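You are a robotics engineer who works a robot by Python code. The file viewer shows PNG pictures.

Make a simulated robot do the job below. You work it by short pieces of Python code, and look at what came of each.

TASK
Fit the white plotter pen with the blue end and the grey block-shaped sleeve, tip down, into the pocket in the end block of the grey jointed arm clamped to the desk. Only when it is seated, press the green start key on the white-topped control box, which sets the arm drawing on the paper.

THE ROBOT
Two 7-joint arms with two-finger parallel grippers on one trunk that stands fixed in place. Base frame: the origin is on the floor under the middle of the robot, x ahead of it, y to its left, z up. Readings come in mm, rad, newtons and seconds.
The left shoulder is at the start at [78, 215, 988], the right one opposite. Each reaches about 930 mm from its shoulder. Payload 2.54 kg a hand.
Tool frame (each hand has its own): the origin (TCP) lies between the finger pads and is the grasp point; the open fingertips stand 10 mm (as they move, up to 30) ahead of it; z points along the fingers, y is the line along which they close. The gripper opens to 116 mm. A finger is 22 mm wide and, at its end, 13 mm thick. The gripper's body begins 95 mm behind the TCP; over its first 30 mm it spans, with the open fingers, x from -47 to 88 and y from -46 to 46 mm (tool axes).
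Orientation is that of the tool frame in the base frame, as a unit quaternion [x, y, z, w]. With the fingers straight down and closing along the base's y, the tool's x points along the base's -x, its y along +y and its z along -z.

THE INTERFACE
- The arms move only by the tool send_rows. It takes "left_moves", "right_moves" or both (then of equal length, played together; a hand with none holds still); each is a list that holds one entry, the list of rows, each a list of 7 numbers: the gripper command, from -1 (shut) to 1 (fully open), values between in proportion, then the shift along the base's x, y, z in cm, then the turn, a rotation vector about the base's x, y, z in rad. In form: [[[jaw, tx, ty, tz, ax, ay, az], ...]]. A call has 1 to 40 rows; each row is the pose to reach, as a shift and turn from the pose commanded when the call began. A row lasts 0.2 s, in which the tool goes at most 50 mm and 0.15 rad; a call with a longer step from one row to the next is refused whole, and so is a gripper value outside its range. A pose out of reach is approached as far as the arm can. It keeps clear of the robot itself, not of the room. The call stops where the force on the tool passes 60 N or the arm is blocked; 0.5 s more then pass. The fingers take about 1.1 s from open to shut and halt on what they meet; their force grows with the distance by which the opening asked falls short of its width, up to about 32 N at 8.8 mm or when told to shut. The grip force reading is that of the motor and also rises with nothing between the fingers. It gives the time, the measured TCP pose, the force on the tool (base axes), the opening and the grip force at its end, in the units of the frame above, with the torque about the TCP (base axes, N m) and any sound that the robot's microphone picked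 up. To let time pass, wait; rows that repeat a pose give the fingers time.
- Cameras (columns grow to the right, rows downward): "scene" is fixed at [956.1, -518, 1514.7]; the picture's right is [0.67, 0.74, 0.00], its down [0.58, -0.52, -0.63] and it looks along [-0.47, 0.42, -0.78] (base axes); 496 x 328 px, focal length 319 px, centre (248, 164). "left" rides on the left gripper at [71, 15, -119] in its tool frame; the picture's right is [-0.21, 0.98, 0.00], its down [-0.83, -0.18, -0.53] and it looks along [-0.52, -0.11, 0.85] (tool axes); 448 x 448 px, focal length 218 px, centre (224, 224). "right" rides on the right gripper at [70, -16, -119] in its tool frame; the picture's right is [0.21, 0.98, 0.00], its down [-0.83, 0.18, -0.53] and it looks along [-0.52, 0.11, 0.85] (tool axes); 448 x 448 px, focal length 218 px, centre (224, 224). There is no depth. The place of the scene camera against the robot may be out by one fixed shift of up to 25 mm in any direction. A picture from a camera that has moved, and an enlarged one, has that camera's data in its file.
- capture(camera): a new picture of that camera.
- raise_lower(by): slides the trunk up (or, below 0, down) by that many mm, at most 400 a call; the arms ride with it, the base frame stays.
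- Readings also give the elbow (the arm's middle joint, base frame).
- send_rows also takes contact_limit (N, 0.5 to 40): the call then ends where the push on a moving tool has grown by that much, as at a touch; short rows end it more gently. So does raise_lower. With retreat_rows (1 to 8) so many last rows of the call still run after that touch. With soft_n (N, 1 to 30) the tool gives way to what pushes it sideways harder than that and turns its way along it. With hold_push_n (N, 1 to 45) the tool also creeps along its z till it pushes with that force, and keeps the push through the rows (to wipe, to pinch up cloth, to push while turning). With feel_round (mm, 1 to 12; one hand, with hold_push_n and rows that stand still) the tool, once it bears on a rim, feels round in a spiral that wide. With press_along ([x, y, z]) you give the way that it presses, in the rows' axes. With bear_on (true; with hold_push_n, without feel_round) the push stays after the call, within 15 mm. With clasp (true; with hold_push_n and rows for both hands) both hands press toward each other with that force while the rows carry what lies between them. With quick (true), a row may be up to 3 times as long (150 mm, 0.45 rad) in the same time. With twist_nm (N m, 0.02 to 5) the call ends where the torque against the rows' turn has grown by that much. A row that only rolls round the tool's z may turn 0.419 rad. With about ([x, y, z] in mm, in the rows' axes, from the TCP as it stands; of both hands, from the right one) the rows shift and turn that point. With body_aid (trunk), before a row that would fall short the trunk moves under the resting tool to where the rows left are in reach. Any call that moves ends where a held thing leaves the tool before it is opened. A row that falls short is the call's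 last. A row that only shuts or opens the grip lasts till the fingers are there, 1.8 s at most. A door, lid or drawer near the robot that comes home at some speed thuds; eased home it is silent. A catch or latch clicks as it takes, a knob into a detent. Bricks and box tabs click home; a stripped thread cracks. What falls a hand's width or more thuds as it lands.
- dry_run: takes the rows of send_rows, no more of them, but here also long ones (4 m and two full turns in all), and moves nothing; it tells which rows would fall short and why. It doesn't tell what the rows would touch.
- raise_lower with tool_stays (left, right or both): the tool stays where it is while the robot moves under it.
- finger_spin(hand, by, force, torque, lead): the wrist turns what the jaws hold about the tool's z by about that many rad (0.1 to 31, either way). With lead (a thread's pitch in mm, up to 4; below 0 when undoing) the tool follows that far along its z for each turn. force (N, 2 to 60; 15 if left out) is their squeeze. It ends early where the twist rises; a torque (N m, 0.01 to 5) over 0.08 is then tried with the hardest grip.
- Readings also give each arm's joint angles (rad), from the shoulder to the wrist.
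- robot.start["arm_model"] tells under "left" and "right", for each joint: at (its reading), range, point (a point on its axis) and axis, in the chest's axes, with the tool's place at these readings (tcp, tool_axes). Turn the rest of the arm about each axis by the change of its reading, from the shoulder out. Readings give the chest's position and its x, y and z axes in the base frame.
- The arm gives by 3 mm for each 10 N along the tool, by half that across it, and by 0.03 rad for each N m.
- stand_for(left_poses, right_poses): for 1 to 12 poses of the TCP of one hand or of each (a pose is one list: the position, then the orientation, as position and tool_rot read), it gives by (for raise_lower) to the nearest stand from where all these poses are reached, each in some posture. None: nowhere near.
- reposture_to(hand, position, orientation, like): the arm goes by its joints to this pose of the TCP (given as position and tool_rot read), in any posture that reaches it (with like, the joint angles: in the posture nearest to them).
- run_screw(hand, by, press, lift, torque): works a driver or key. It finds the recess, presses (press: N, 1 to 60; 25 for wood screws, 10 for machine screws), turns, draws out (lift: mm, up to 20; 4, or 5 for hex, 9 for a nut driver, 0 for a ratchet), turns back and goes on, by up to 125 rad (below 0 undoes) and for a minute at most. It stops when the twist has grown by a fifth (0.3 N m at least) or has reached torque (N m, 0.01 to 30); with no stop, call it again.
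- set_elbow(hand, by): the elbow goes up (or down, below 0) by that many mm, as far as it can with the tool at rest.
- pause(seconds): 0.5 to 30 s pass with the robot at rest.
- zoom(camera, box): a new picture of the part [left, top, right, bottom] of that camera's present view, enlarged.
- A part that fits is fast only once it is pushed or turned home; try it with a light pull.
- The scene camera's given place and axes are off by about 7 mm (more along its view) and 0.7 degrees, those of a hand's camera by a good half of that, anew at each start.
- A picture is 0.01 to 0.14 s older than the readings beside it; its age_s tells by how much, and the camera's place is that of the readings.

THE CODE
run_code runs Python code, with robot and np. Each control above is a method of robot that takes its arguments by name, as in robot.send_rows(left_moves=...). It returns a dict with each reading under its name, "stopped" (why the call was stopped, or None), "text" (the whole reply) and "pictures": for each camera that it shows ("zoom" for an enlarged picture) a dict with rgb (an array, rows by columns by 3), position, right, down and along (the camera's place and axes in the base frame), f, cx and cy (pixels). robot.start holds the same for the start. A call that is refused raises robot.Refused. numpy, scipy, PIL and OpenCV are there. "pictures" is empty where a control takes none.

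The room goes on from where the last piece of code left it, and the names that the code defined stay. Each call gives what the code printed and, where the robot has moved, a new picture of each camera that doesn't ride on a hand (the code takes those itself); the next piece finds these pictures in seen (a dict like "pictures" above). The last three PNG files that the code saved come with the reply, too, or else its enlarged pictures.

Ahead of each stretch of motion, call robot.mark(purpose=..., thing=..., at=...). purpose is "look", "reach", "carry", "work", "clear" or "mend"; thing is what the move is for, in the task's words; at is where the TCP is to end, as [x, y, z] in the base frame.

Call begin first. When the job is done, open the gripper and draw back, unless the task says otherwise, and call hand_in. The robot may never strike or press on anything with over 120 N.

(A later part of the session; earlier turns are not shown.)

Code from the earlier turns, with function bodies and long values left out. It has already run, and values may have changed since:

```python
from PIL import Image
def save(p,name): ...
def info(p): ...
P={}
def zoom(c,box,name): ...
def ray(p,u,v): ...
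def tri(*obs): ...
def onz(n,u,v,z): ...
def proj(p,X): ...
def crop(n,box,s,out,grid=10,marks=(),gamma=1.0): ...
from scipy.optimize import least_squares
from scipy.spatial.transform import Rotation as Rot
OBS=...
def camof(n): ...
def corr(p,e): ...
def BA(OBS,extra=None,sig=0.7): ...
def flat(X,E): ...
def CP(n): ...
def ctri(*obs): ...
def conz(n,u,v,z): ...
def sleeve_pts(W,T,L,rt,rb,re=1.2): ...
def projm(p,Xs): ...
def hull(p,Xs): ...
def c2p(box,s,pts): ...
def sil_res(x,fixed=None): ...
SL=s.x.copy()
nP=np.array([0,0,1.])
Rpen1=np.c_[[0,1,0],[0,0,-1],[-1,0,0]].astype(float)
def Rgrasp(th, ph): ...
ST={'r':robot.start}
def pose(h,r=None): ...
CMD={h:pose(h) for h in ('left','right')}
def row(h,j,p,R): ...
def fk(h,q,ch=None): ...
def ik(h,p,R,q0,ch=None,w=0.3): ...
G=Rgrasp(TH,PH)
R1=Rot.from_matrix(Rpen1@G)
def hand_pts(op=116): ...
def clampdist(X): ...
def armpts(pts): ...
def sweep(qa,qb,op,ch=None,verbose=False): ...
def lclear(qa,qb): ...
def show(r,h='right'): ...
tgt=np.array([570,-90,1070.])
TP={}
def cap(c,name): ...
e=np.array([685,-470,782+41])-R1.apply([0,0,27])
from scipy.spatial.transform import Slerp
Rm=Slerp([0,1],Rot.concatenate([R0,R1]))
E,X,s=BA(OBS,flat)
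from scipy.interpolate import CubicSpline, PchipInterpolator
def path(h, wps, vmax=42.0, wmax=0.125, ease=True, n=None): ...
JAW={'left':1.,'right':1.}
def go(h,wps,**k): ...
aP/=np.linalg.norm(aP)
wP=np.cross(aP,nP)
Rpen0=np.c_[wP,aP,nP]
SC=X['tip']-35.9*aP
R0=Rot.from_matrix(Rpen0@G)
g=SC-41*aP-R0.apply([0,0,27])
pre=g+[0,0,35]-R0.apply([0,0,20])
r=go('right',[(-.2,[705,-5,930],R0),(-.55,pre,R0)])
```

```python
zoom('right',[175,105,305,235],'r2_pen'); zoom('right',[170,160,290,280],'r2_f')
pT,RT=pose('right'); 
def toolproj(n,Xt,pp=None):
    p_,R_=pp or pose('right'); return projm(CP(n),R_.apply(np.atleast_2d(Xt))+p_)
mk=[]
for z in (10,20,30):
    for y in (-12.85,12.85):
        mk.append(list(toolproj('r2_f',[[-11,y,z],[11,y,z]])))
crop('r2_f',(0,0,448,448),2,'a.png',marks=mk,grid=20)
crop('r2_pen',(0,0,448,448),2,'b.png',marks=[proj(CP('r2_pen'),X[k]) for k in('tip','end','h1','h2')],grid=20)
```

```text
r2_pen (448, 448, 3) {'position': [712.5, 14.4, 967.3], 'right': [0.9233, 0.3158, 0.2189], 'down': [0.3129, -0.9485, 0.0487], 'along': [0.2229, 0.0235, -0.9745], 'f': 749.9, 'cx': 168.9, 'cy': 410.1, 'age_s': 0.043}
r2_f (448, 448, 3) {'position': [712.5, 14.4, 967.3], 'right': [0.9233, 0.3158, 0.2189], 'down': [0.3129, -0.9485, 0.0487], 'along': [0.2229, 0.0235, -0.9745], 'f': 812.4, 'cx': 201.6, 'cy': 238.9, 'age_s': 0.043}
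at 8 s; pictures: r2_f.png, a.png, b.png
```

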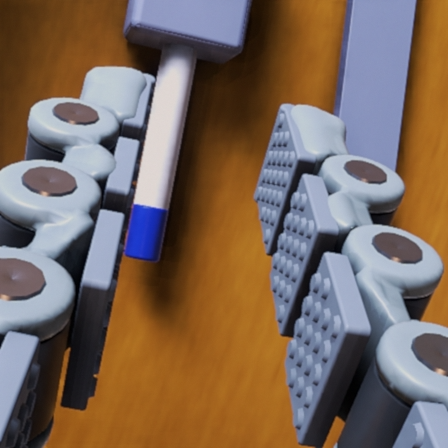

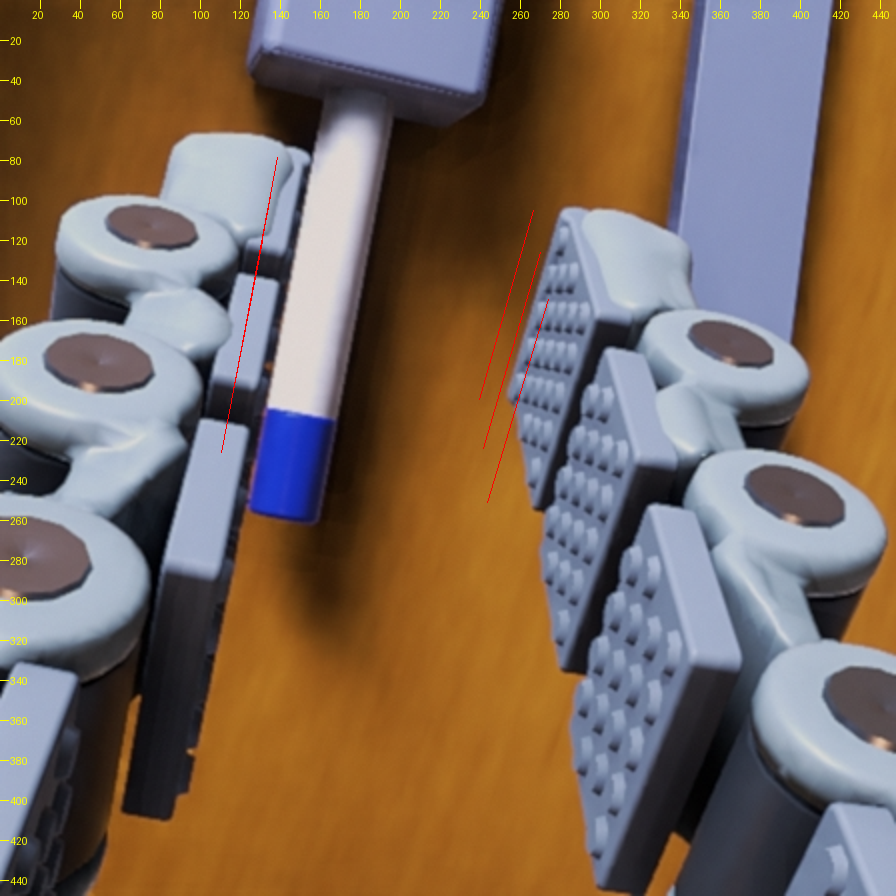

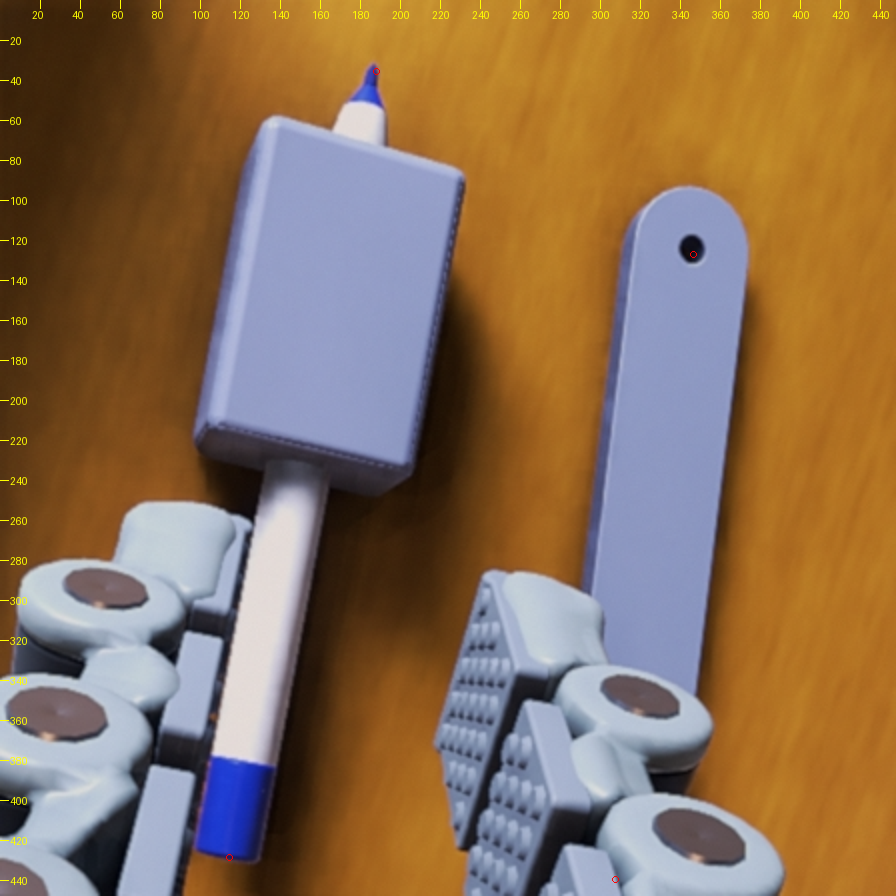

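```python
zoom('right',[0,10,200,330],'r2_box')
for k in ('bs2','bs3'): print(k,proj(CP('r2_box'),X[k]))
crop('r2_f',(130,60,320,270),5,'a.png',grid=10)
print(RT.inv().apply(np.array(P['r2_f']['position'])-pT),RT.inv().apply(np.array([P['r2_f'][k] for k in('right','down','along')])))
crop('r2_box',(300,0,448,448),2,'b.png',grid=10)
```

```text
r2_box (448, 448, 3) {'position': [712.5, 14.4, 967.3], 'right': [0.9233, 0.3158, 0.2189], 'down': [0.3129, -0.9485, 0.0487], 'along': [0.2229, 0.0235, -0.9745], 'f': 304.6, 'cx': 313.6, 'cy': 299.6, 'age_s': 0.043}
bs2 [ 98.397 425.138]
bs3 [241.514  18.155]
[  70.65   -14.02  -120.079] [[ 0.216  0.976  0.001]
 [-0.825  0.183 -0.535]
 [-0.522  0.115  0.845]]
at 8 s; pictures: r2_box.png, a.png, b.png
```

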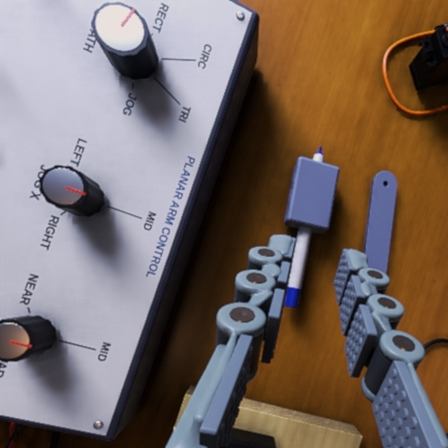

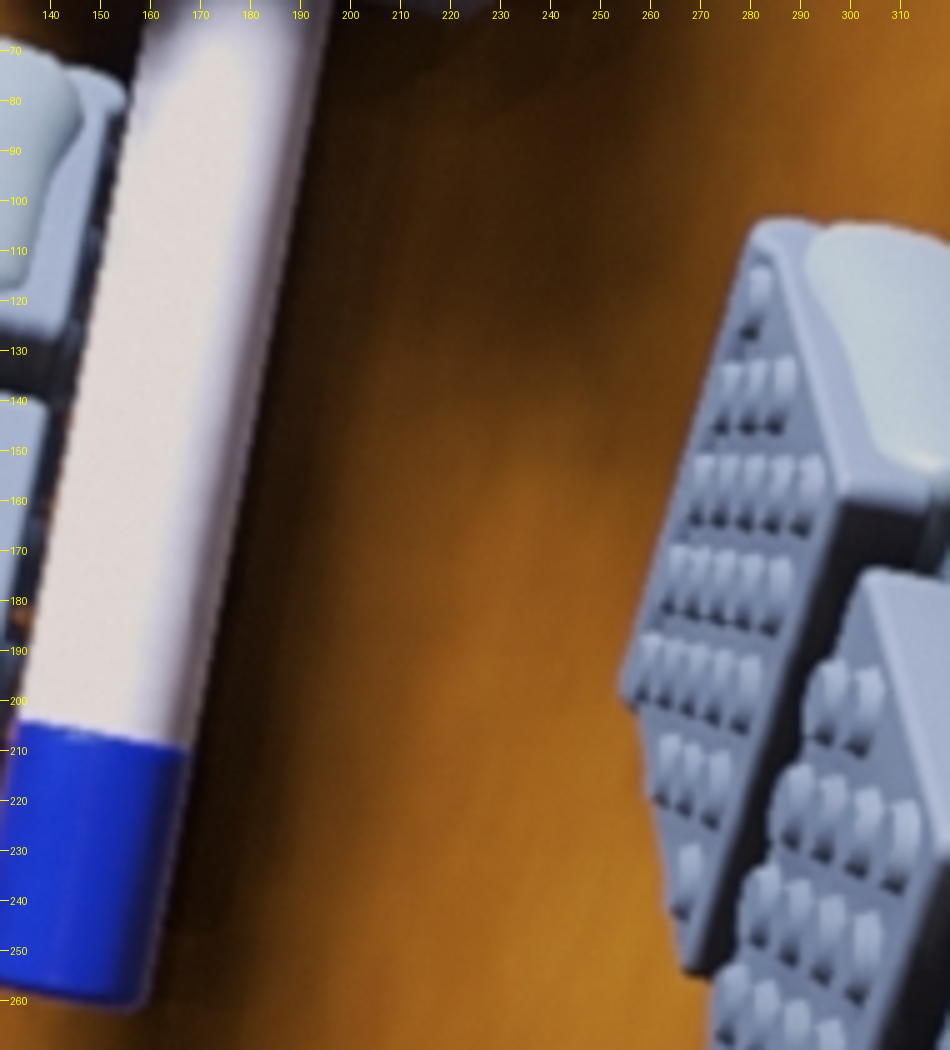

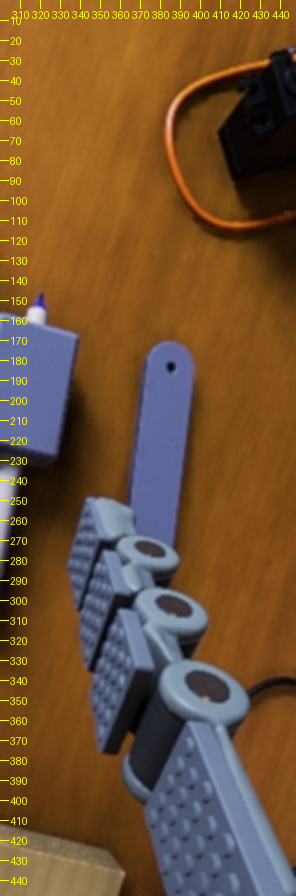

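```python
def camR(p): return np.array([p['right'],p['down'],p['along']],float).T
for n,(p_,R_) in [('r_pen',pose('right',robot.start)),('r1',TP['r1']),('r2',TP['r2'])]:
    print(n,R_.inv().apply(np.array(P[n]['position'])-p_),(R_.inv()*Rot.from_matrix(camR(P[n]))).as_rotvec())
for n,(p_,R_) in [('r1',(tgt,Rot.from_matrix(Rot.from_rotvec([0,0,SL[3]]).as_matrix()@G))),('r2',(pre,R0))]:
    print('cmd',n,R_.inv().apply(np.array(P[n]['position'])-p_),(R_.inv()*Rot.from_matrix(camR(P[n]))).as_rotvec())
RM=Rot.concatenate([R_.inv()*Rot.from_matrix(camR(P[n])) for n,(p_,R_) in [('r_pen',pose('right',robot.start)),('r1',TP['r1']),('r2',TP['r2'])]]).mean()
PM=np.array([70,-15.5,-119.])
def toolpose(n):
    R_=Rot.from_matrix(camR(P[n]))*RM.inv(); return np.array(P[n]['position'])-R_.apply(PM),R_
print(toolpose('r2')[0],toolpose('r1')[0],toolpose('r_pen')[0])
for n,o in dict(tip=('r2_pen',186.7,32),h1=('r2_pen',346,124),end=('r2_pen',113.5,425.5),bs2=('r2_box',98.5,424.5),bs3=('r2_box',240.5,16.5)).items(): OBS[n].append(o)
# finger features (picture r2_f), in the tool frame
OBS_F={'d1':[(75.5,113),(365.5,172)],'d2':[(49,181),(397,248)],'pf':[(153,76),(281,104.5)]}
def fing(X_,E_,ret=False):
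    p_,R_=toolpose('r2_f'); c=corr(P['r2_f'],E_[2]); out=[];info_={}
    def hit(u,v,ax,val):
        o,d=ray(c,u,v); o=R_.inv().apply(o-p_); d=R_.inv().apply(d); return o+d*(val-o[ax])/d[ax]
    for k,(l,r_) in OBS_F.items():
        a=hit(*l,0,11);b=hit(*r_,0,11); out+=[(a[1]+b[1])/2/.3,(a[2]-b[2])/.6]; info_[k]=(a,b)
    a=hit(281,104.5,1,13.5);b=hit(254,199.5,1,13.5); info_['pad']=(a,b)
    return info_ if ret else out
E,X,s=BA(OBS,lambda X_,E_:flat(X_,E_)+fing(X_,E_)); print(E,np.sqrt(np.mean(s.fun**2)))
for n in X: print(n,X[n].round(1),[ (proj(corr(P[pn],E[camof(pn)]),X[n])-[u,v]).round(1).tolist() for pn,u,v in OBS[n]])
print(fing(X,E,True))
```

```text
r_pen [  69.261  -14.361 -119.468] [-0.471 -0.382  1.316]
r1 [  71.182  -15.899 -120.382] [-0.476 -0.38   1.319]
r2 [  70.65   -14.02  -120.079] [-0.474 -0.382  1.314]
cmd r1 [  70.327  -15.89  -119.896] [-0.478 -0.379  1.321]
cmd r2 [  69.363  -14.634 -120.373] [-0.47  -0.379  1.318]
[742.681  20.535 831.828] [ 569.964  -90.337 1070.98 ] [ 328.34  -240.615 1002.881]
[[-1.29  -9.905 13.225 -0.001 -0.008 -0.   ]
 [-0.763  0.386 -1.237 -0.004 -0.001 -0.007]
 [-1.196  1.221 -0.51   0.002  0.002 -0.005]] 0.44179050642976725
tip [729.9 121.1 757.2] [[-0.0, -0.2], [0.2, -0.2], [0.0, 0.3], [-0.4, 0.2], [0.2, 0.1]]
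h1 [784.8 118.4 753. ] [[0.2, -0.2], [0.0, 0.0], [0.1, 0.2], [-0.3, -0.1], [0.0, 0.3]]
h2 [805.1  24.5 753.1] [[-0.0, 0.1], [-0.0, 0.2], [-0.5, -0.2], [-0.0, -0.7]]
end [746.4   9.1 757.2] [[-0.5, 0.2], [0.8, -0.0], [-0.1, -0.2], [0.2, 0.4]]
scrA [ 655.4 -440.5  803. ] [[-0.1, -0.0], [0.0, 0.1]]
scrB [ 684.1 -440.8  803.1] [[-0.1, 0.2], [0.1, -0.0]]
yel [547.  -55.4 790.7] [[0.1, 0.1], [0.0, -0.1], [-0.0, 0.2], [-0.3, -0.0]]
red [546.9  -9.5 790.6] [[0.0, 0.6], [-0.1, -0.5], [0.1, 0.6], [-0.3, -0.0]]
grn [546.8  36.6 791.1] [[-0.2, 0.2], [0.2, 0.3], [-0.2, -0.2]]
stall [579.5 -55.4 788.9] [[0.1, -0.4], [-0.1, 0.1], [-0.1, -0.3], [0.3, 0.1]]
done [579.4 -24.3 788.6] [[-0.1, -0.3], [-0.1, 0.2], [-0.0, -0.3], [0.4, 0.0]]
run [579.2   5.8 788.8] [[-0.0, -0.2], [-0.0, 0.2], [0.0, -0.3], [0.3, 0.1]]
bs1 [521.4 -82.3 788.4] [[-0.4, -0.1], [0.0, 0.0], [0.1, -0.1], [0.5, 0.1]]
bs2 [663.6 -82.1 788.5] [[0.2, 0.4], [0.1, 0.1], [0.0, -0.2], [0.6, 0.1], [-0.7, -0.2]]
bs3 [662.7 151.9 788.2] [[0.1, 0.0], [-0.3, -0.2], [-0.1, 0.3], [0.2, -0.4]]
j1 [ 633.5 -327.2  802.7] [[0.3, -0.1], [-0.5, -0.2]]
j2 [ 632.9 -281.2  802.4] [[0.2, -0.1], [-0.2, -0.1]]
j3 [ 673.8 -346.3  802.4] [[0.2, -0.2], [-0.4, 0.0]]
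{'d1': (array([ 11.   , -25.278,   6.334]), array([11.   , 25.818,  6.639])), 'd2': (array([ 11.   , -25.816, -18.011]), array([ 11.   ,  26.447, -17.703])), 'pf': (array([ 11.   , -13.329,  30.327]), array([11.   , 12.412, 29.724])), 'pad': (array([ 8.818, 13.5  , 35.361]), array([-13.284,  13.5  ,  34.042]))}
at 8 s; pictures: none, as the robot has not moved
```

```python
aP=(X['tip']-X['end']); aP[2]=0; aP/=np.linalg.norm(aP); wP=np.cross(aP,nP); Rpen0=np.c_[wP,aP,nP]
SC=X['tip']-35.9*aP; print(SC,np.degrees(np.arctan2(-aP[0],aP[1])))
R0=Rot.from_matrix(Rpen0@G)
g=SC-39*aP-R0.apply([0,0,30.5])+[-0.3,0.4,-0.4]; print(g)
robot.mark(purpose='reach',thing='white plotter pen',at=g.round().tolist())
j=-0.65
rows=path('right',[(j,g+[0,-1,22],R0),(j,g+[0,0,5],R0)],vmax=9,ease=False)
rows+=[row('right',j,g+[0,0,dz],R0) for dz in (3.5,2.3,1.2,0.2,-0.8,-1.8,-2.8)]
r=robot.send_rows(right_moves=[rows],contact_limit=2.5); show(r); JAW['right']=j
print(r['text'][:300])
cap('right','r3'); zoom('right',[160,110,300,250],'r3_pen')
```

```text
[735.099  85.555 757.237] 8.378405818914127
[739.843  31.399 782.812]
t 11.8 stopped stopped in row 12 (right hand): the force on the tool changed by as much as was asked; the commanded pose now lies on the row's line, as far along as the tool got
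   position [739.3, 30.5, 783.2]
   tool_rot [0.617, 0.738, 0.216, -0.168]
   wrist_force [0.7, -0.5, 1.0]
   ft_torque [0.03, 0.03, 0.04]
   opening 20.8
   gripper_force 0.1
   joint angles [1.67, 0.105, -1.932, 0.628, -0.714, 1.201, -1.395]
   elbow [427.0, -233.5, 1015.8]
   chest [48.4, -0.6, 987.9] [("right joints allow a turn about the tool's z of", [4.538, -1.571]), ('trunk travel left (down, up)', [-225.0, 64.0]), ('stopped in row 12 (right hand)', "the force on the tool changed by as much as was asked; the commanded pose now lies on the row's line, as far along as the tool got")]
time_s: 11.8
left_position: [398.5, 87.3, 1046.5]
left_tool_rot: [-0.001, 1.0, 0.0, 0.0]
left_wrist_force: [-0.3, -0.9, 0.8]
left_ft_torque: [0.04, 0.0, 0.02]
left_opening: 116.1
left_gripper_force: 0.1
left_joint angles: [2.253, 0.609, -1.501, 1.831, 2.251, -1.84, 1.34]
left_elbow: [308.7, 398.5, 1
r3_pen (448, 448, 3) {'position': [708.6, 26.2, 920.1], 'right': [0.9199, 0.3237, 0.2212], 'down': [0.3212, -0.9457, 0.0485], 'along': [0.2249, 0.0264, -0.974], 'f': 696.3, 'cx': 204.8, 'cy': 364.8, 'age_s': 0.033}
at 12 s; pictures: scene, r3.png, r3_pen.png
```

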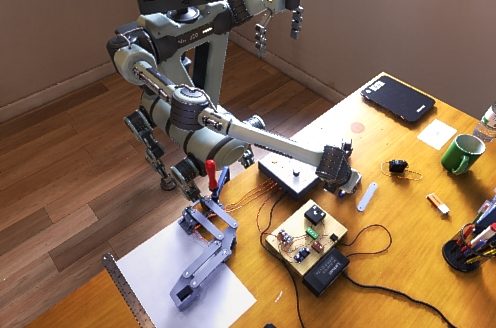

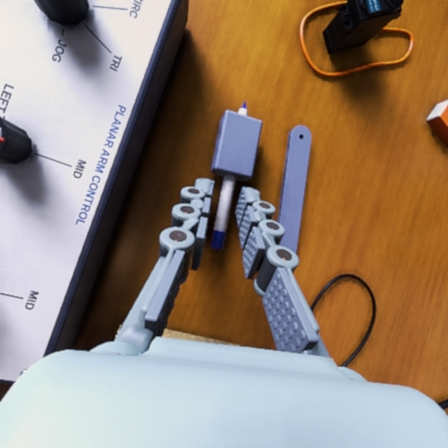

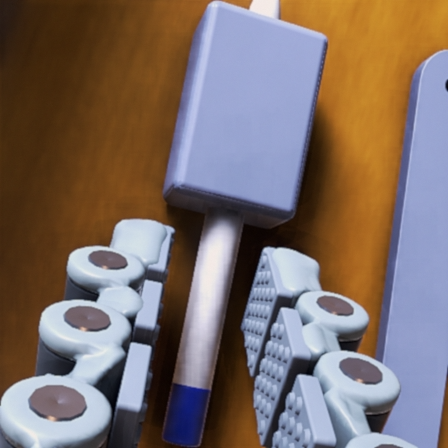

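```python
CMD['right']=(np.array([g[0],g[1],783.4]),R0)
robot.mark(purpose='reach',thing='white plotter pen',at=CMD['right'][0].round().tolist())
r=robot.send_rows(right_moves=[[[-0.8,0,0,0.03,0,0,0],[-1,0,0,0.03,0,0,0],[-1,0,0,0.03,0,0,0]]]); show(r); JAW['right']=-1
CMD['right']=(CMD['right'][0]+[0,0,.3],R0)
cap('right','r4'); zoom('right',[155,90,325,260],'r4_pen')
```

```text
t 13.2 stopped None
   position [739.3, 30.4, 783.2]
   tool_rot [0.617, 0.738, 0.216, -0.168]
   wrist_force [0.4, -0.5, -0.5]
   ft_torque [0.02, -0.02, -0.01]
   opening 9.2
   gripper_force 32.3
   joint angles [1.67, 0.106, -1.932, 0.63, -0.714, 1.201, -1.395]
   elbow [427.0, -233.5, 1015.8]
   chest [48.5, -0.6, 987.9] [("right joints allow a turn about the tool's z of", [4.538, -1.571]), ('trunk travel left (down, up)', [-225.0, 64.0])]
r4_pen (448, 448, 3) {'position': [708.6, 26.1, 920.1], 'right': [0.92, 0.3237, 0.2211], 'down': [0.3211, -0.9458, 0.0486], 'along': [0.2248, 0.0263, -0.974], 'f': 573.5, 'cx': 181.8, 'cy': 353.1, 'age_s': 0.039}
at 13 s; pictures: scene, r4.png, r4_pen.png
```

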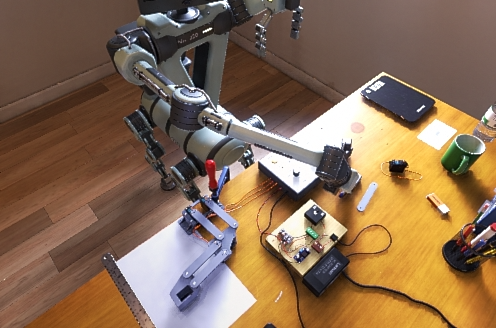

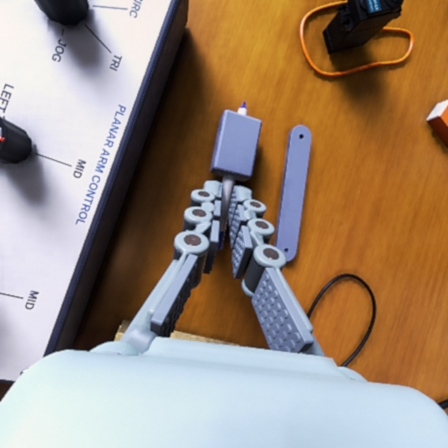

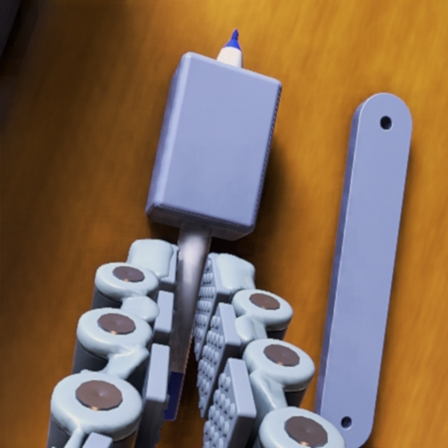

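```python
g=CMD['right'][0].copy()
robot.mark(purpose='carry',thing='white plotter pen',at=[662,-473,840])
r=go('right',[(-1,g+[-3,-4,55],R0)],vmax=16)
cap('right','r5'); zoom('right',[155,90,325,260],'r5_pen')
```

```text
t 14.6 stopped None
   position [737.7, 27.7, 838.7]
   tool_rot [0.617, 0.738, 0.215, -0.168]
   wrist_force [0.2, 0.9, -0.2]
   ft_torque [-0.03, 0.0, -0.03]
   opening 9.2
   gripper_force 31.9
   joint angles [1.749, 0.119, -1.908, 0.641, -0.714, 1.272, -1.353]
   elbow [418.7, -238.9, 1045.8]
   chest [48.5, -0.6, 987.9] [("right joints allow a turn about the tool's z of", [4.538, -1.745]), ('trunk travel left (down, up)', [-225.0, 64.0])]
r5_pen (448, 448, 3) {'position': [706.6, 22.7, 973.1], 'right': [0.9201, 0.3242, 0.2195], 'down': [0.3213, -0.9457, 0.0502], 'along': [0.2239, 0.0242, -0.9743], 'f': 573.5, 'cx': 181.8, 'cy': 353.1, 'age_s': 0.039}
at 15 s; pictures: scene, r5.png, r5_pen.png
```

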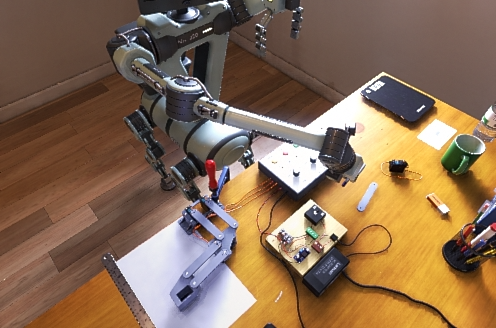

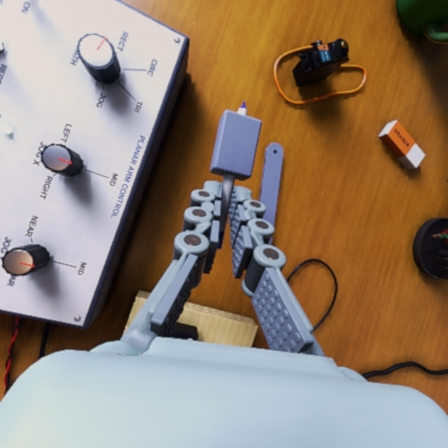

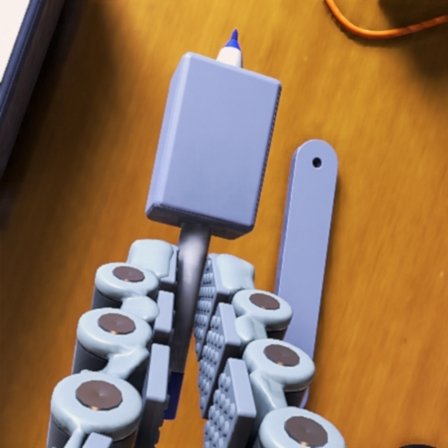

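```python
tip4=onz(CP('r4_pen'),235.3,29,757.2); print(tip4,X['tip'],toolpose('r4')[0],g)
SC4=tip4-35.9*aP
Sc_t=R0.inv().apply(SC4-g); print('sleeve centre in tool',Sc_t)
pk=[conz('s_pocket',u,v,796.5) for u,v in [(171,189),(238,134),(268,173),(200,230.5)]]; PC=np.mean(pk,0); print(pk,PC)
R1=Rot.from_matrix(Rpen1@G)
hov=np.array([PC[0],PC[1],828+35.9])-R1.apply(Sc_t); print(hov)
Rm=Slerp([0,1],Rot.concatenate([R0,R1]))
wps=[(-1,[728,-30,900],Rm(.08)),(-1,[705,-190,960],Rm(.38)),(-1,[680,-380,960],Rm(.8)),(-1,hov+[0,4,22],Rm(.99)),(-1,hov,R1)]
rows=path('right',wps,vmax=36,wmax=.11); print(len(rows))
print(robot.dry_run(right_moves=[rows])['text'])
q=np.array(ST['r']['right_joint angles']); p0,Rc=CMD['right']
for rw in rows:
    p=p0+np.array(rw[1:4])*10; R=Rot.from_rotvec(rw[4:])*Rc
    q,er=ik('right',p,R,q); pts=fk('right',q)[2]; H=R.apply(hand_pts(10))+p
    print(p.round(),q.round(2),round(er,1),round(clampdist(H)),round(clampdist(np.r_[armpts(pts),np.linspace(pts[5],p-R.apply([0,0,130]),4)])-55),H[:,2].min().round())
```

```text
[728.951 123.277 757.2  ] [729.868 121.072 757.237] [739.016  32.614 784.698] [739.843  31.399 783.7  ]
sleeve centre in tool [34.789 -0.404 51.965]
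[array([ 675.1, -484. ,  796.5]), array([ 675.1, -451.7,  796.5]), array([ 695.8, -451.7,  796.5]), array([ 695.8, -484.3,  796.5])] [ 685.45  -467.925  796.5  ]
[ 658.95  -470.537  920.484]
22
every row is in reach
[736.  20. 849.] [ 1.78  0.14 -1.91  0.68 -0.72  1.27 -1.35] 0.0 200 78 832.0
[733.   2. 871.] [ 1.83  0.18 -1.92  0.73 -0.74  1.29 -1.36] 0.0 194 93 853.0
[729. -22. 894.] [ 1.88  0.23 -1.93  0.79 -0.76  1.31 -1.39] 0.0 189 112 876.0
[725. -48. 911.] [ 1.93  0.29 -1.94  0.85 -0.8   1.32 -1.43] 0.0 180 128 892.0
[721. -76. 926.] [ 1.98  0.35 -1.95  0.93 -0.84  1.32 -1.49] 0.0 169 144 906.0
[ 717. -105.  939.] [ 2.03  0.41 -1.97  1.   -0.9   1.32 -1.55] 0.0 163 159 920.0
[ 713. -135.  950.] [ 2.08  0.47 -1.98  1.08 -0.96  1.31 -1.62] 0.0 157 169 931.0
[ 709. -164.  957.] [ 2.12  0.54 -2.    1.16 -1.02  1.29 -1.68] 0.0 143 159 938.0
[ 705. -191.  960.] [ 2.15  0.6  -2.02  1.24 -1.09  1.26 -1.75] 0.0 125 149 940.0
[ 702. -216.  960.] [ 2.18  0.67 -2.04  1.32 -1.15  1.22 -1.81] 0.0 100 138 939.0
[ 699. -241.  960.] [ 2.21  0.73 -2.05  1.39 -1.22  1.19 -1.87] 0.0 81 130 938.0
[ 696. -265.  960.] [ 2.23  0.8  -2.07  1.45 -1.3   1.15 -1.94] 0.0 70 123 938.0
[ 693. -289.  960.] [ 2.25  0.87 -2.09  1.51 -1.37  1.11 -2.01] 0.0 67 118 938.0
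[ 690. -312.  960.] [ 2.27  0.94 -2.1   1.57 -1.44  1.07 -2.08] 0.0 77 115 938.0
[ 687. -335.  960.] [ 2.29  1.01 -2.11  1.62 -1.51  1.03 -2.17] 0.0 74 115 938.0
[ 684. -359.  960.] [ 2.3   1.08 -2.12  1.66 -1.57  0.98 -2.26] 0.0 72 119 939.0
[ 679. -383.  960.] [ 2.31  1.16 -2.13  1.69 -1.62  0.93 -2.37] 0.0 68 125 940.0
[ 673. -411.  958.] [ 2.32  1.26 -2.14  1.72 -1.67  0.87 -2.51] 0.0 81 136 940.0
[ 665. -439.  954.] [ 2.32  1.36 -2.14  1.74 -1.69  0.8  -2.68] 0.0 109 151 932.0
[ 660. -461.  947.] [ 2.31  1.43 -2.15  1.74 -1.69  0.73 -2.83] 0.0 137 164 920.0
[ 659. -469.  935.] [ 2.29  1.45 -2.16  1.74 -1.69  0.68 -2.89] 0.0 148 167 907.0
[ 659. -471.  920.] [ 2.27  1.47 -2.18  1.75 -1.7   0.64 -2.89] 0.0 151 164 892.0
at 15 s; pictures: scene
```

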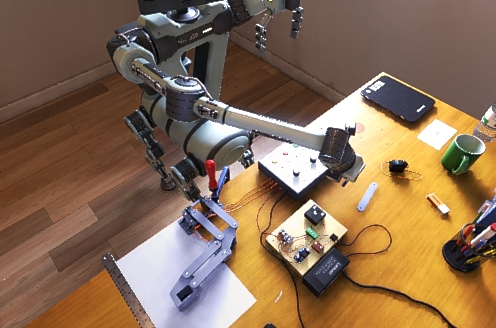

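```python
robot.mark(purpose='carry',thing='white plotter pen',at=(hov-[0,0,78]).round().tolist())
r=go('right',wps,vmax=36,wmax=.11)
cap('right','r6'); zoom('right',[170,10,330,210],'r6_pen'); zoom('scene',[140,245,230,305],'s6')
```

```text
t 19.6 stopped None
   position [659.5, -469.1, 919.5]
   tool_rot [-0.051, 0.869, 0.027, 0.492]
   wrist_force [0.2, -1.1, -0.8]
   ft_torque [0.01, 0.03, 0.05]
   opening 9.2
   gripper_force 31.9
   joint angles [2.231, 1.466, -2.142, 1.745, -1.709, 0.632, -2.894]
   elbow [124.5, -561.3, 1015.0]
   chest [47.2, 0.6, 990.6] [("right joints allow a turn about the tool's z of", [5.76, 0.0]), ('trunk travel left (down, up)', [-225.0, 64.0])]
r6_pen (448, 448, 3) {'position': [523.6, -501.1, 921.1], 'right': [-0.2244, 0.9564, -0.1868], 'down': [-0.0527, 0.1796, 0.9824], 'along': [0.9731, 0.2303, 0.0101], 'f': 487.4, 'cx': 165.8, 'cy': 479.4, 'age_s': 0.044}
s6 (328, 496, 3) {'position': [956.1, -518.0, 1514.7], 'right': [0.671, 0.7415, 0.0], 'down': [0.5752, -0.5206, -0.6309], 'along': [-0.4678, 0.4234, -0.7758], 'f': 1743.0, 'cx': 592.4, 'cy': -442.8, 'age_s': 0.053}
at 20 s; pictures: scene, r6.png, r6_pen.png, s6.png
```

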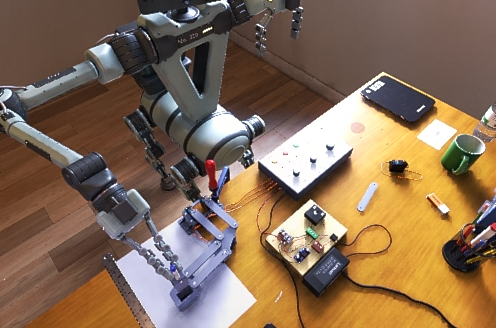

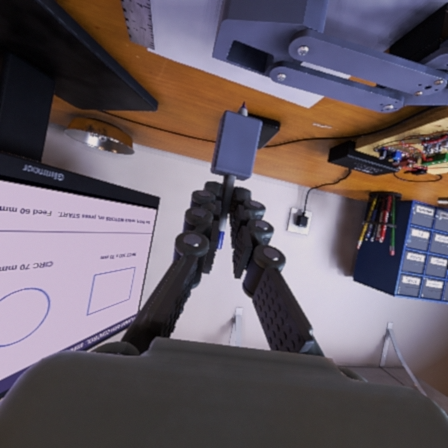

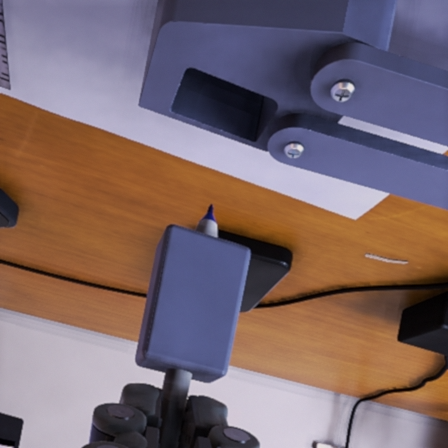

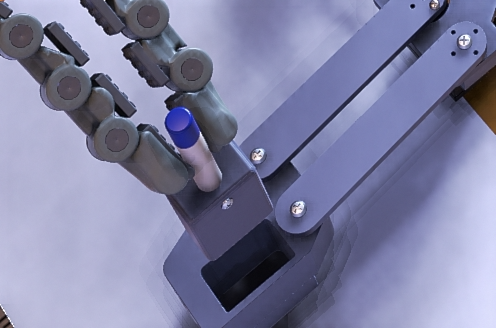

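```python
zoom('right',[215,15,315,115],'r6_pk'); zoom('right',[195,95,285,185],'r6_sl'); zoom('scene',[160,258,212,310],'s6b')
p=zoom('right',[0,170,170,400],'r6_mon'); Image.fromarray(p['rgb']).rotate(180).resize((700,700)).save('c.png')
crop('r6_pk',(0,0,448,448),2,'a.png',grid=20,gamma=.6)
crop('s6b',(100,0,420,328),3,'b.png',grid=20,gamma=.7)
Image.fromarray(p['rgb']).rotate(180).resize((700,700)).save('c.png')
```

```text
r6_pk (448, 448, 3) {'position': [523.6, -501.1, 921.1], 'right': [-0.2244, 0.9564, -0.1868], 'down': [-0.0527, 0.1796, 0.9824], 'along': [0.9731, 0.2303, 0.0101], 'f': 974.9, 'cx': 40.3, 'cy': 936.3, 'age_s': 0.044}
r6_sl (448, 448, 3) {'position': [523.6, -501.1, 921.1], 'right': [-0.2244, 0.9564, -0.1868], 'down': [-0.0527, 0.1796, 0.9824], 'along': [0.9731, 0.2303, 0.0101], 'f': 1083.2, 'cx': 144.4, 'cy': 642.1, 'age_s': 0.044}
s6b (328, 496, 3) {'position': [956.1, -518.0, 1514.7], 'right': [0.671, 0.7415, 0.0], 'down': [0.5752, -0.5206, -0.6309], 'along': [-0.4678, 0.4234, -0.7758], 'f': 2011.1, 'cx': 639.1, 'cy': -592.9, 'age_s': 0.053}
r6_mon (448, 448, 3) {'position': [523.6, -501.1, 921.1], 'right': [-0.2244, 0.9564, -0.1868], 'down': [-0.0527, 0.1796, 0.9824], 'along': [0.9731, 0.2303, 0.0101], 'f': 423.9, 'cx': 436.3, 'cy': 105.2, 'age_s': 0.044}
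at 20 s; pictures: a.png, b.png, c.png
```

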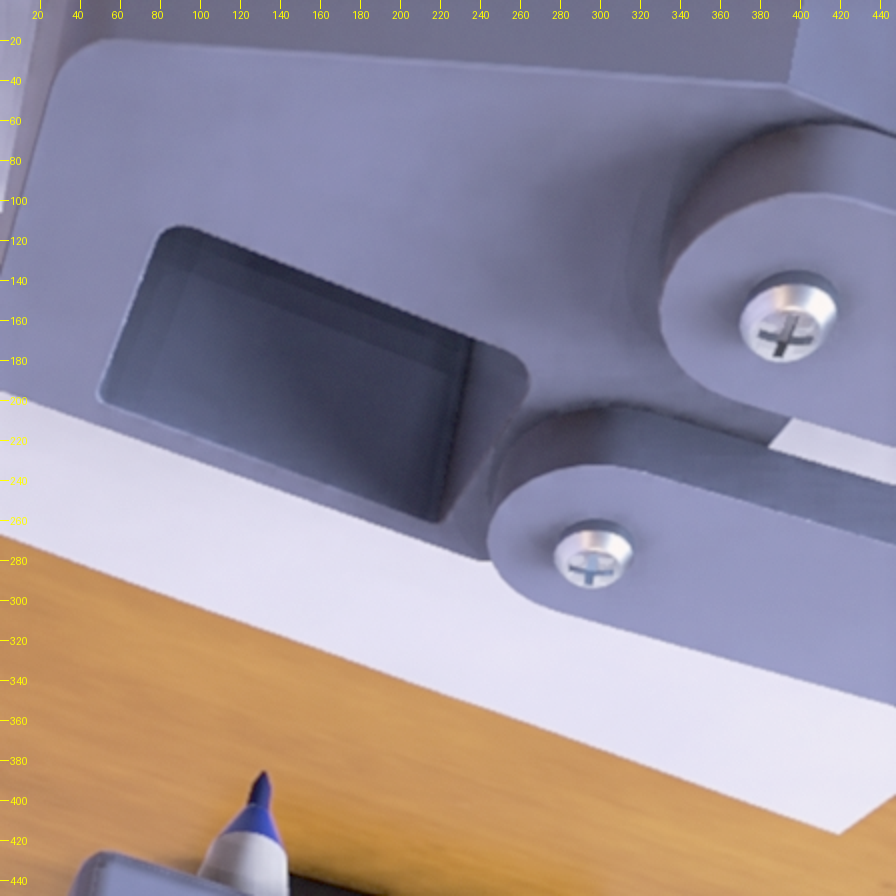

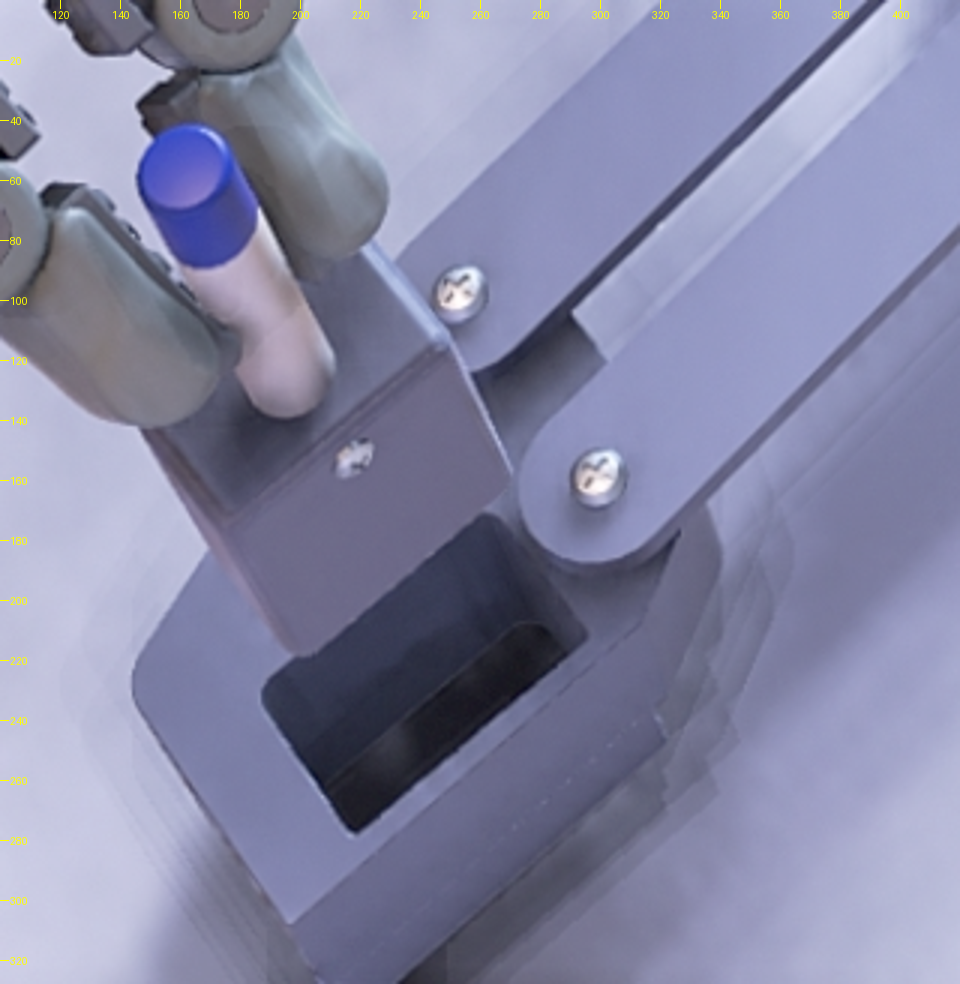

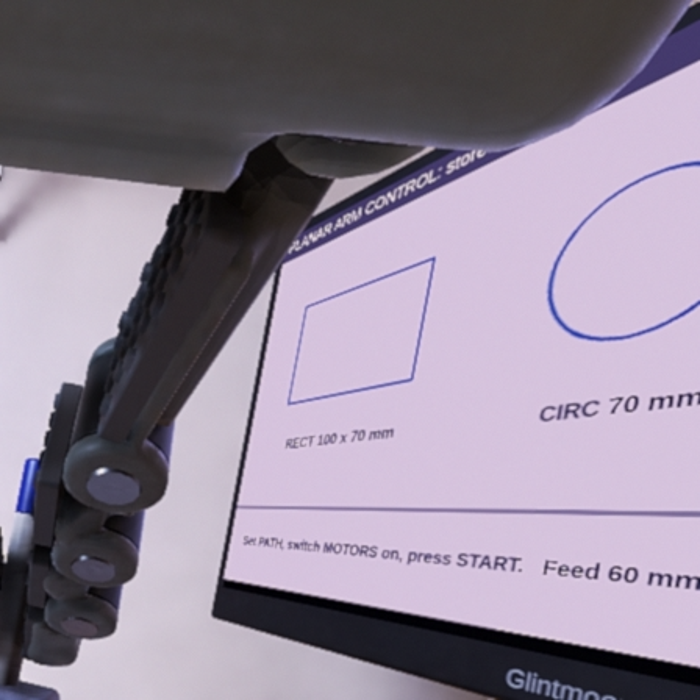

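```python
from scipy.ndimage import map_coordinates, gaussian_filter
def edge_pts(n,a,b,k=9,w=4,sg=0.8):
    im=gaussian_filter(np.asarray(P[n]['rgb']).astype(float)**.6,(sg,sg,0))
    a=np.array(a,float);b=np.array(b,float);d=(b-a)/np.linalg.norm(b-a);nn=np.array([-d[1],d[0]]);out=[]
    ts=np.arange(-w,w+.01,.25)
    for s_ in np.linspace(0,1,k):
        c=a+(b-a)*s_; pr=0
        for o in (-2,-1,0,1,2):
            q=c+o*d+ts[:,None]*nn-.5
            pr=pr+np.array([map_coordinates(im[...,ch],[q[:,1],q[:,0]],order=3,mode='nearest') for ch in range(3)])
        gr=np.linalg.norm(np.gradient(pr,axis=1),axis=0); out.append(c+ts[gr.argmax()]*nn)
    return np.array(out)
f6=lambda x,y:(x/2,y/2); fs=lambda x,y:(100+x/3,y/3)
PE={('r6_pk','x0'):edge_pts('r6_pk',f6(215,234),f6(490,345),6,3),('r6_pk','y1'):edge_pts('r6_pk',f6(470,480),f6(450,510),3,3),
    ('r6_pk','x1'):edge_pts('r6_pk',f6(410,513),f6(125,410),6,3),('r6_pk','y0'):edge_pts('r6_pk',f6(106,375),f6(152,255),5,3),
    ('s6b','x0'):np.r_[edge_pts('s6b',fs(272,680),fs(292,662),2,2)],('s6b','y1'):edge_pts('s6b',fs(515,535),fs(578,622),4,2),
    ('s6b','x1'):edge_pts('s6b',fs(570,650),fs(372,822),6,2),('s6b','y0'):edge_pts('s6b',fs(345,818),fs(270,715),5,2)}
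crop('r6_pk',(20,90,300,300),4,'a.png',grid=20,gamma=.6,marks=[q for k,v in PE.items() if k[0]=='r6_pk' for q in v])
crop('s6b',(130,60,330,300),4,'b.png',grid=20,gamma=.6,marks=[q for k,v in PE.items() if k[0]=='s6b' for q in v])
crop('r6_sl',(0,0,448,448),2,'c.png',grid=20,gamma=.6)
```

```text
at 20 s; pictures: a.png, b.png, c.png
```

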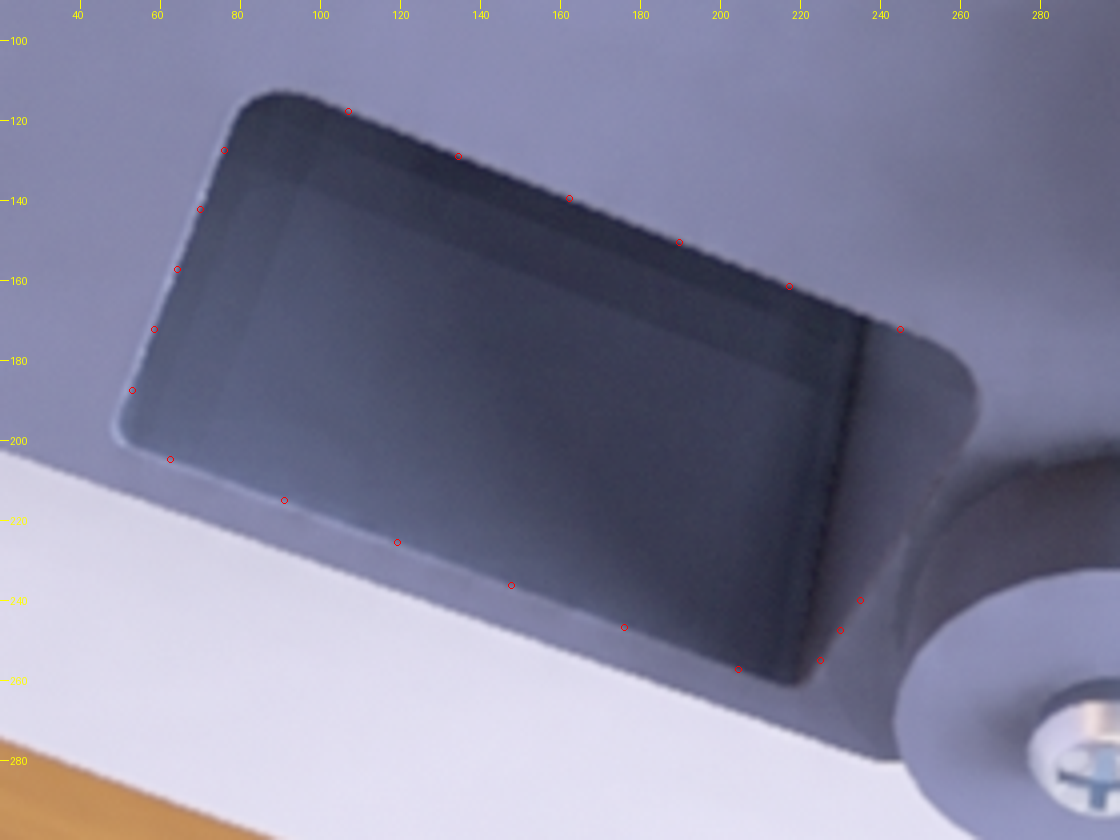

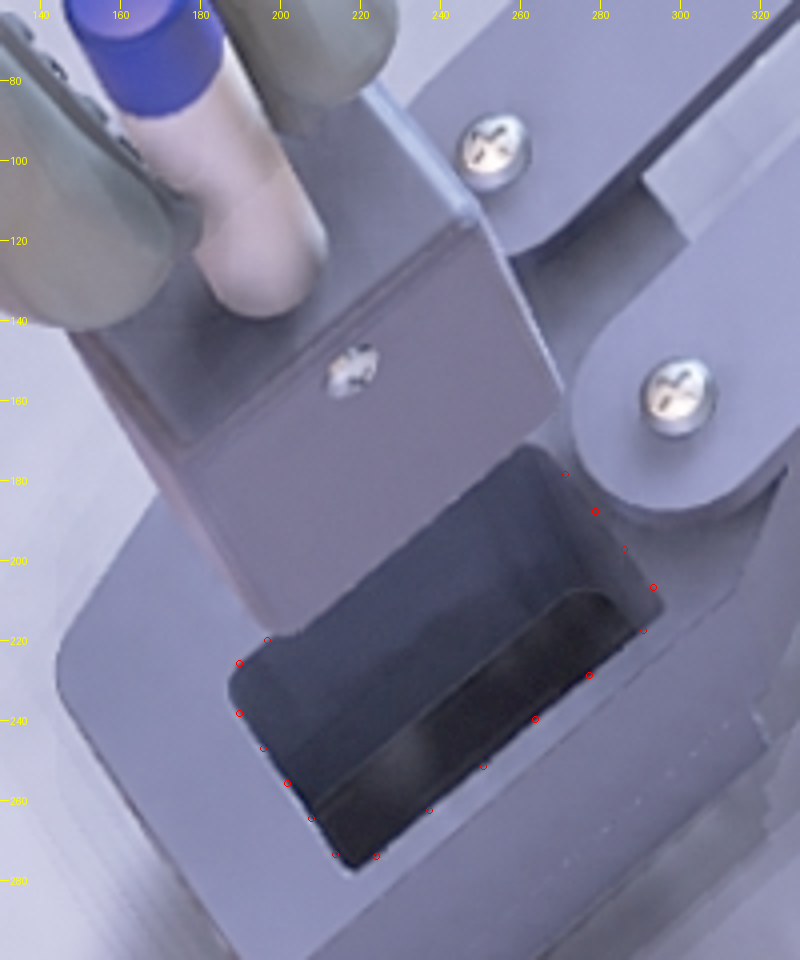

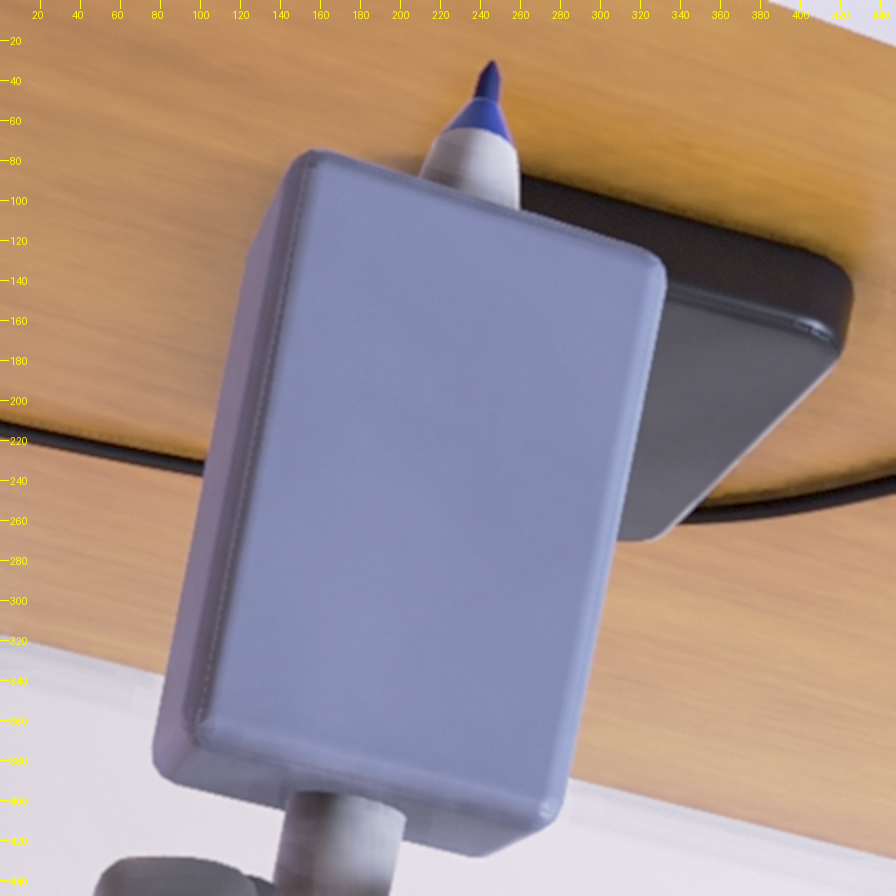

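```python
SIL6={'r6_sl':c2p((0,0),2,[(312,150),(295,158),(270,205),(247,257),(205,465),(165,675),(153,745),(158,770),(175,782),(270,806),(420,844),(478,856),(510,845),(555,822),(566,795),(617,542),(665,290),(660,260),(640,246),(530,213),(410,175)]),
      's6b':c2p((130,60),4,[(385,92),(430,147),(482,212),(520,295),(560,385),(555,405),(500,456),(400,548),(310,627),(280,637),(255,615),(160,490),(80,345)])}
def localfit(SILx,PEx,pts,tipobs,endobs,rname,x0s):
    def res(x,ret=False):
        es,er=x[:6],x[6:12]; pk=x[12:18]; sl=x[18:24]; dims=x[24:27]; scr=x[27:33].reshape(2,3); Lt,Le=x[33:35]
        C=lambda n: corr(CP(n),es if n[0]=='s' else er)
        r=[es/[2,2,3,.003,.003,.003],er/[1,1,1,.004,.004,.004],(dims-[29.8,17.9,43.3])/.25,[(Lt-35.9)/.5,(Le-77.6)/.7,(scr[0,2]-scr[1,2])/.1]]
        Rk=Rot.from_rotvec([0,0,pk[3]])
        for (n,k),qs in PEx.items():
            c=C(n); W=np.array([onz(c,u,v,pk[2]) for u,v in qs]); L_=Rk.inv().apply(W-pk[:3])
            ax=0 if k[0]=='x' else 1; sg=1 if k[1]=='1' else -1
            r.append((L_[:,ax]-sg*pk[4+ax]/2)/.2)
        Rs=Rot.from_rotvec(sl[3:])*Rot.from_matrix(Rpen1)
        Xs=Rs.apply(sleeve_pts(*dims,2.2,2.2,1.6))+sl[:3]
        for n,q in SILx.items():
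            _,eq=hull(C(n),Xs); r.append((q@eq[:,:2].T+eq[:,2]).max(1)/(1.0 if n[0]=='r' else .6))
        for i,o in enumerate(pts):
            for n,u,v in o: r.append((proj(C(n),scr[i])-[u,v])/1.)
        for n,u,v in tipobs: r.append((proj(C(n),sl[:3]+Rs.apply([0,Lt,0]))-[u,v])/1.)
        for n,u,v in endobs: r.append((proj(C(n),sl[:3]+Rs.apply([0,-Le,0]))-[u,v])/.8)
        return np.concatenate(r)
    x0=np.r_[np.zeros(12),PC,0,20.7,32.5,x0s,0,0,0,29.8,17.9,43.3,X['scrA'],X['scrB'],35.9,77.6]
    sc=np.r_[[1,1,1,.005,.005,.005]*2,1,1,1,.02,1,1,1,1,1,.02,.02,.02,np.ones(11)]
    def jac(x):
        f=res(x); return np.array([(res(x+np.eye(len(x))[i]*sc[i]*1e-3)-f)/(sc[i]*1e-3) for i in range(len(x))]).T
    s=least_squares(res,x0,jac=jac,x_scale=sc,loss='soft_l1',max_nfev=40)
    x=s.x; cov=np.linalg.inv(s.jac.T@s.jac)
    print('rms',np.sqrt(np.mean(s.fun**2)),'cams',x[:12]); print('pocket',x[12:18]); print('sleeve',x[18:21],'tilt deg',np.degrees(x[21:24]),'+-',np.degrees(np.sqrt(np.diag(cov))[21:24]),x[24:27],x[33:35]); print('screws',x[27:33])
    d=np.zeros((2,len(x)));d[0,18]=d[1,19]=1;d[0,12]=d[1,13]=-1; print('offset',d@x,'+-',np.sqrt(np.diag(d@cov@d.T)))
    return x,s
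scr6=[[('r6_pk',393.5,167),('s6b',253,96.5)],[('r6_pk',295.5,283),('s6b',299,158)]]
x6,s=localfit(SIL6,PE,scr6,[('r6_sl',246,30.5)],[('s6b',161,55.5)],'r6',[685.4,-467.9,864])
print(s.fun.round(1))
```

```text
rms 0.6420919685273652 cams [ 0.143 -0.813 -1.    -0.     0.001  0.001 -0.046 -0.218  0.014 -0.001  0.001  0.006]
pocket [ 685.429 -467.605  796.681   -0.002   20.915   32.755]
sleeve [ 684.768 -465.905  865.341] tilt deg [ 0.365 -0.411  1.118] +- [0.176 0.307 0.61 ] [29.263 18.059 43.191] [35.91  77.701]
screws [ 655.392 -440.082  804.056  683.891 -440.661  804.052]
offset [-0.661  1.7  ] +- [0.204 0.187]
[ 0.1 -0.4 -0.3 -0.1  0.2  0.3 -0.  -0.2  0.  -0.3  0.2  1.5 -2.1  0.6 -0.4  0.   0.1  0.   0.5  0.5  0.1 -0.   0.1 -0.4 -0.2 -0.3 -0.3 -0.3 -0.2
 -0.  -0.2 -0.1  0.3 -0.5 -0.3  0.1  0.5  1.  -0.3 -0.5 -0.3  0.5  0.4  0.3 -0.1 -0.1 -0.4  0.5  0.1  0.6 -1.2 -0.4 -0.1  0.3  0.6 -1.4 -1.3 -0.1
  0.7  1.5  1.1  0.3 -1.2 -0.2  0.2  1.   0.1 -0.5 -0.1  0.2  1.1  0.7 -0.1  0.7  0.1  0.3 -0.9 -0.8 -0.  -0.2 -0.5 -1.3 -1.   0.9  1.5  0.4 -0.4
 -0.2 -2.4  0.1 -0.  -0.   0.2  0.1  0.1 -0.2  0.1  0.1  0.  -0.4  0.3]
at 20 s; pictures: none, as the robot has not moved
```

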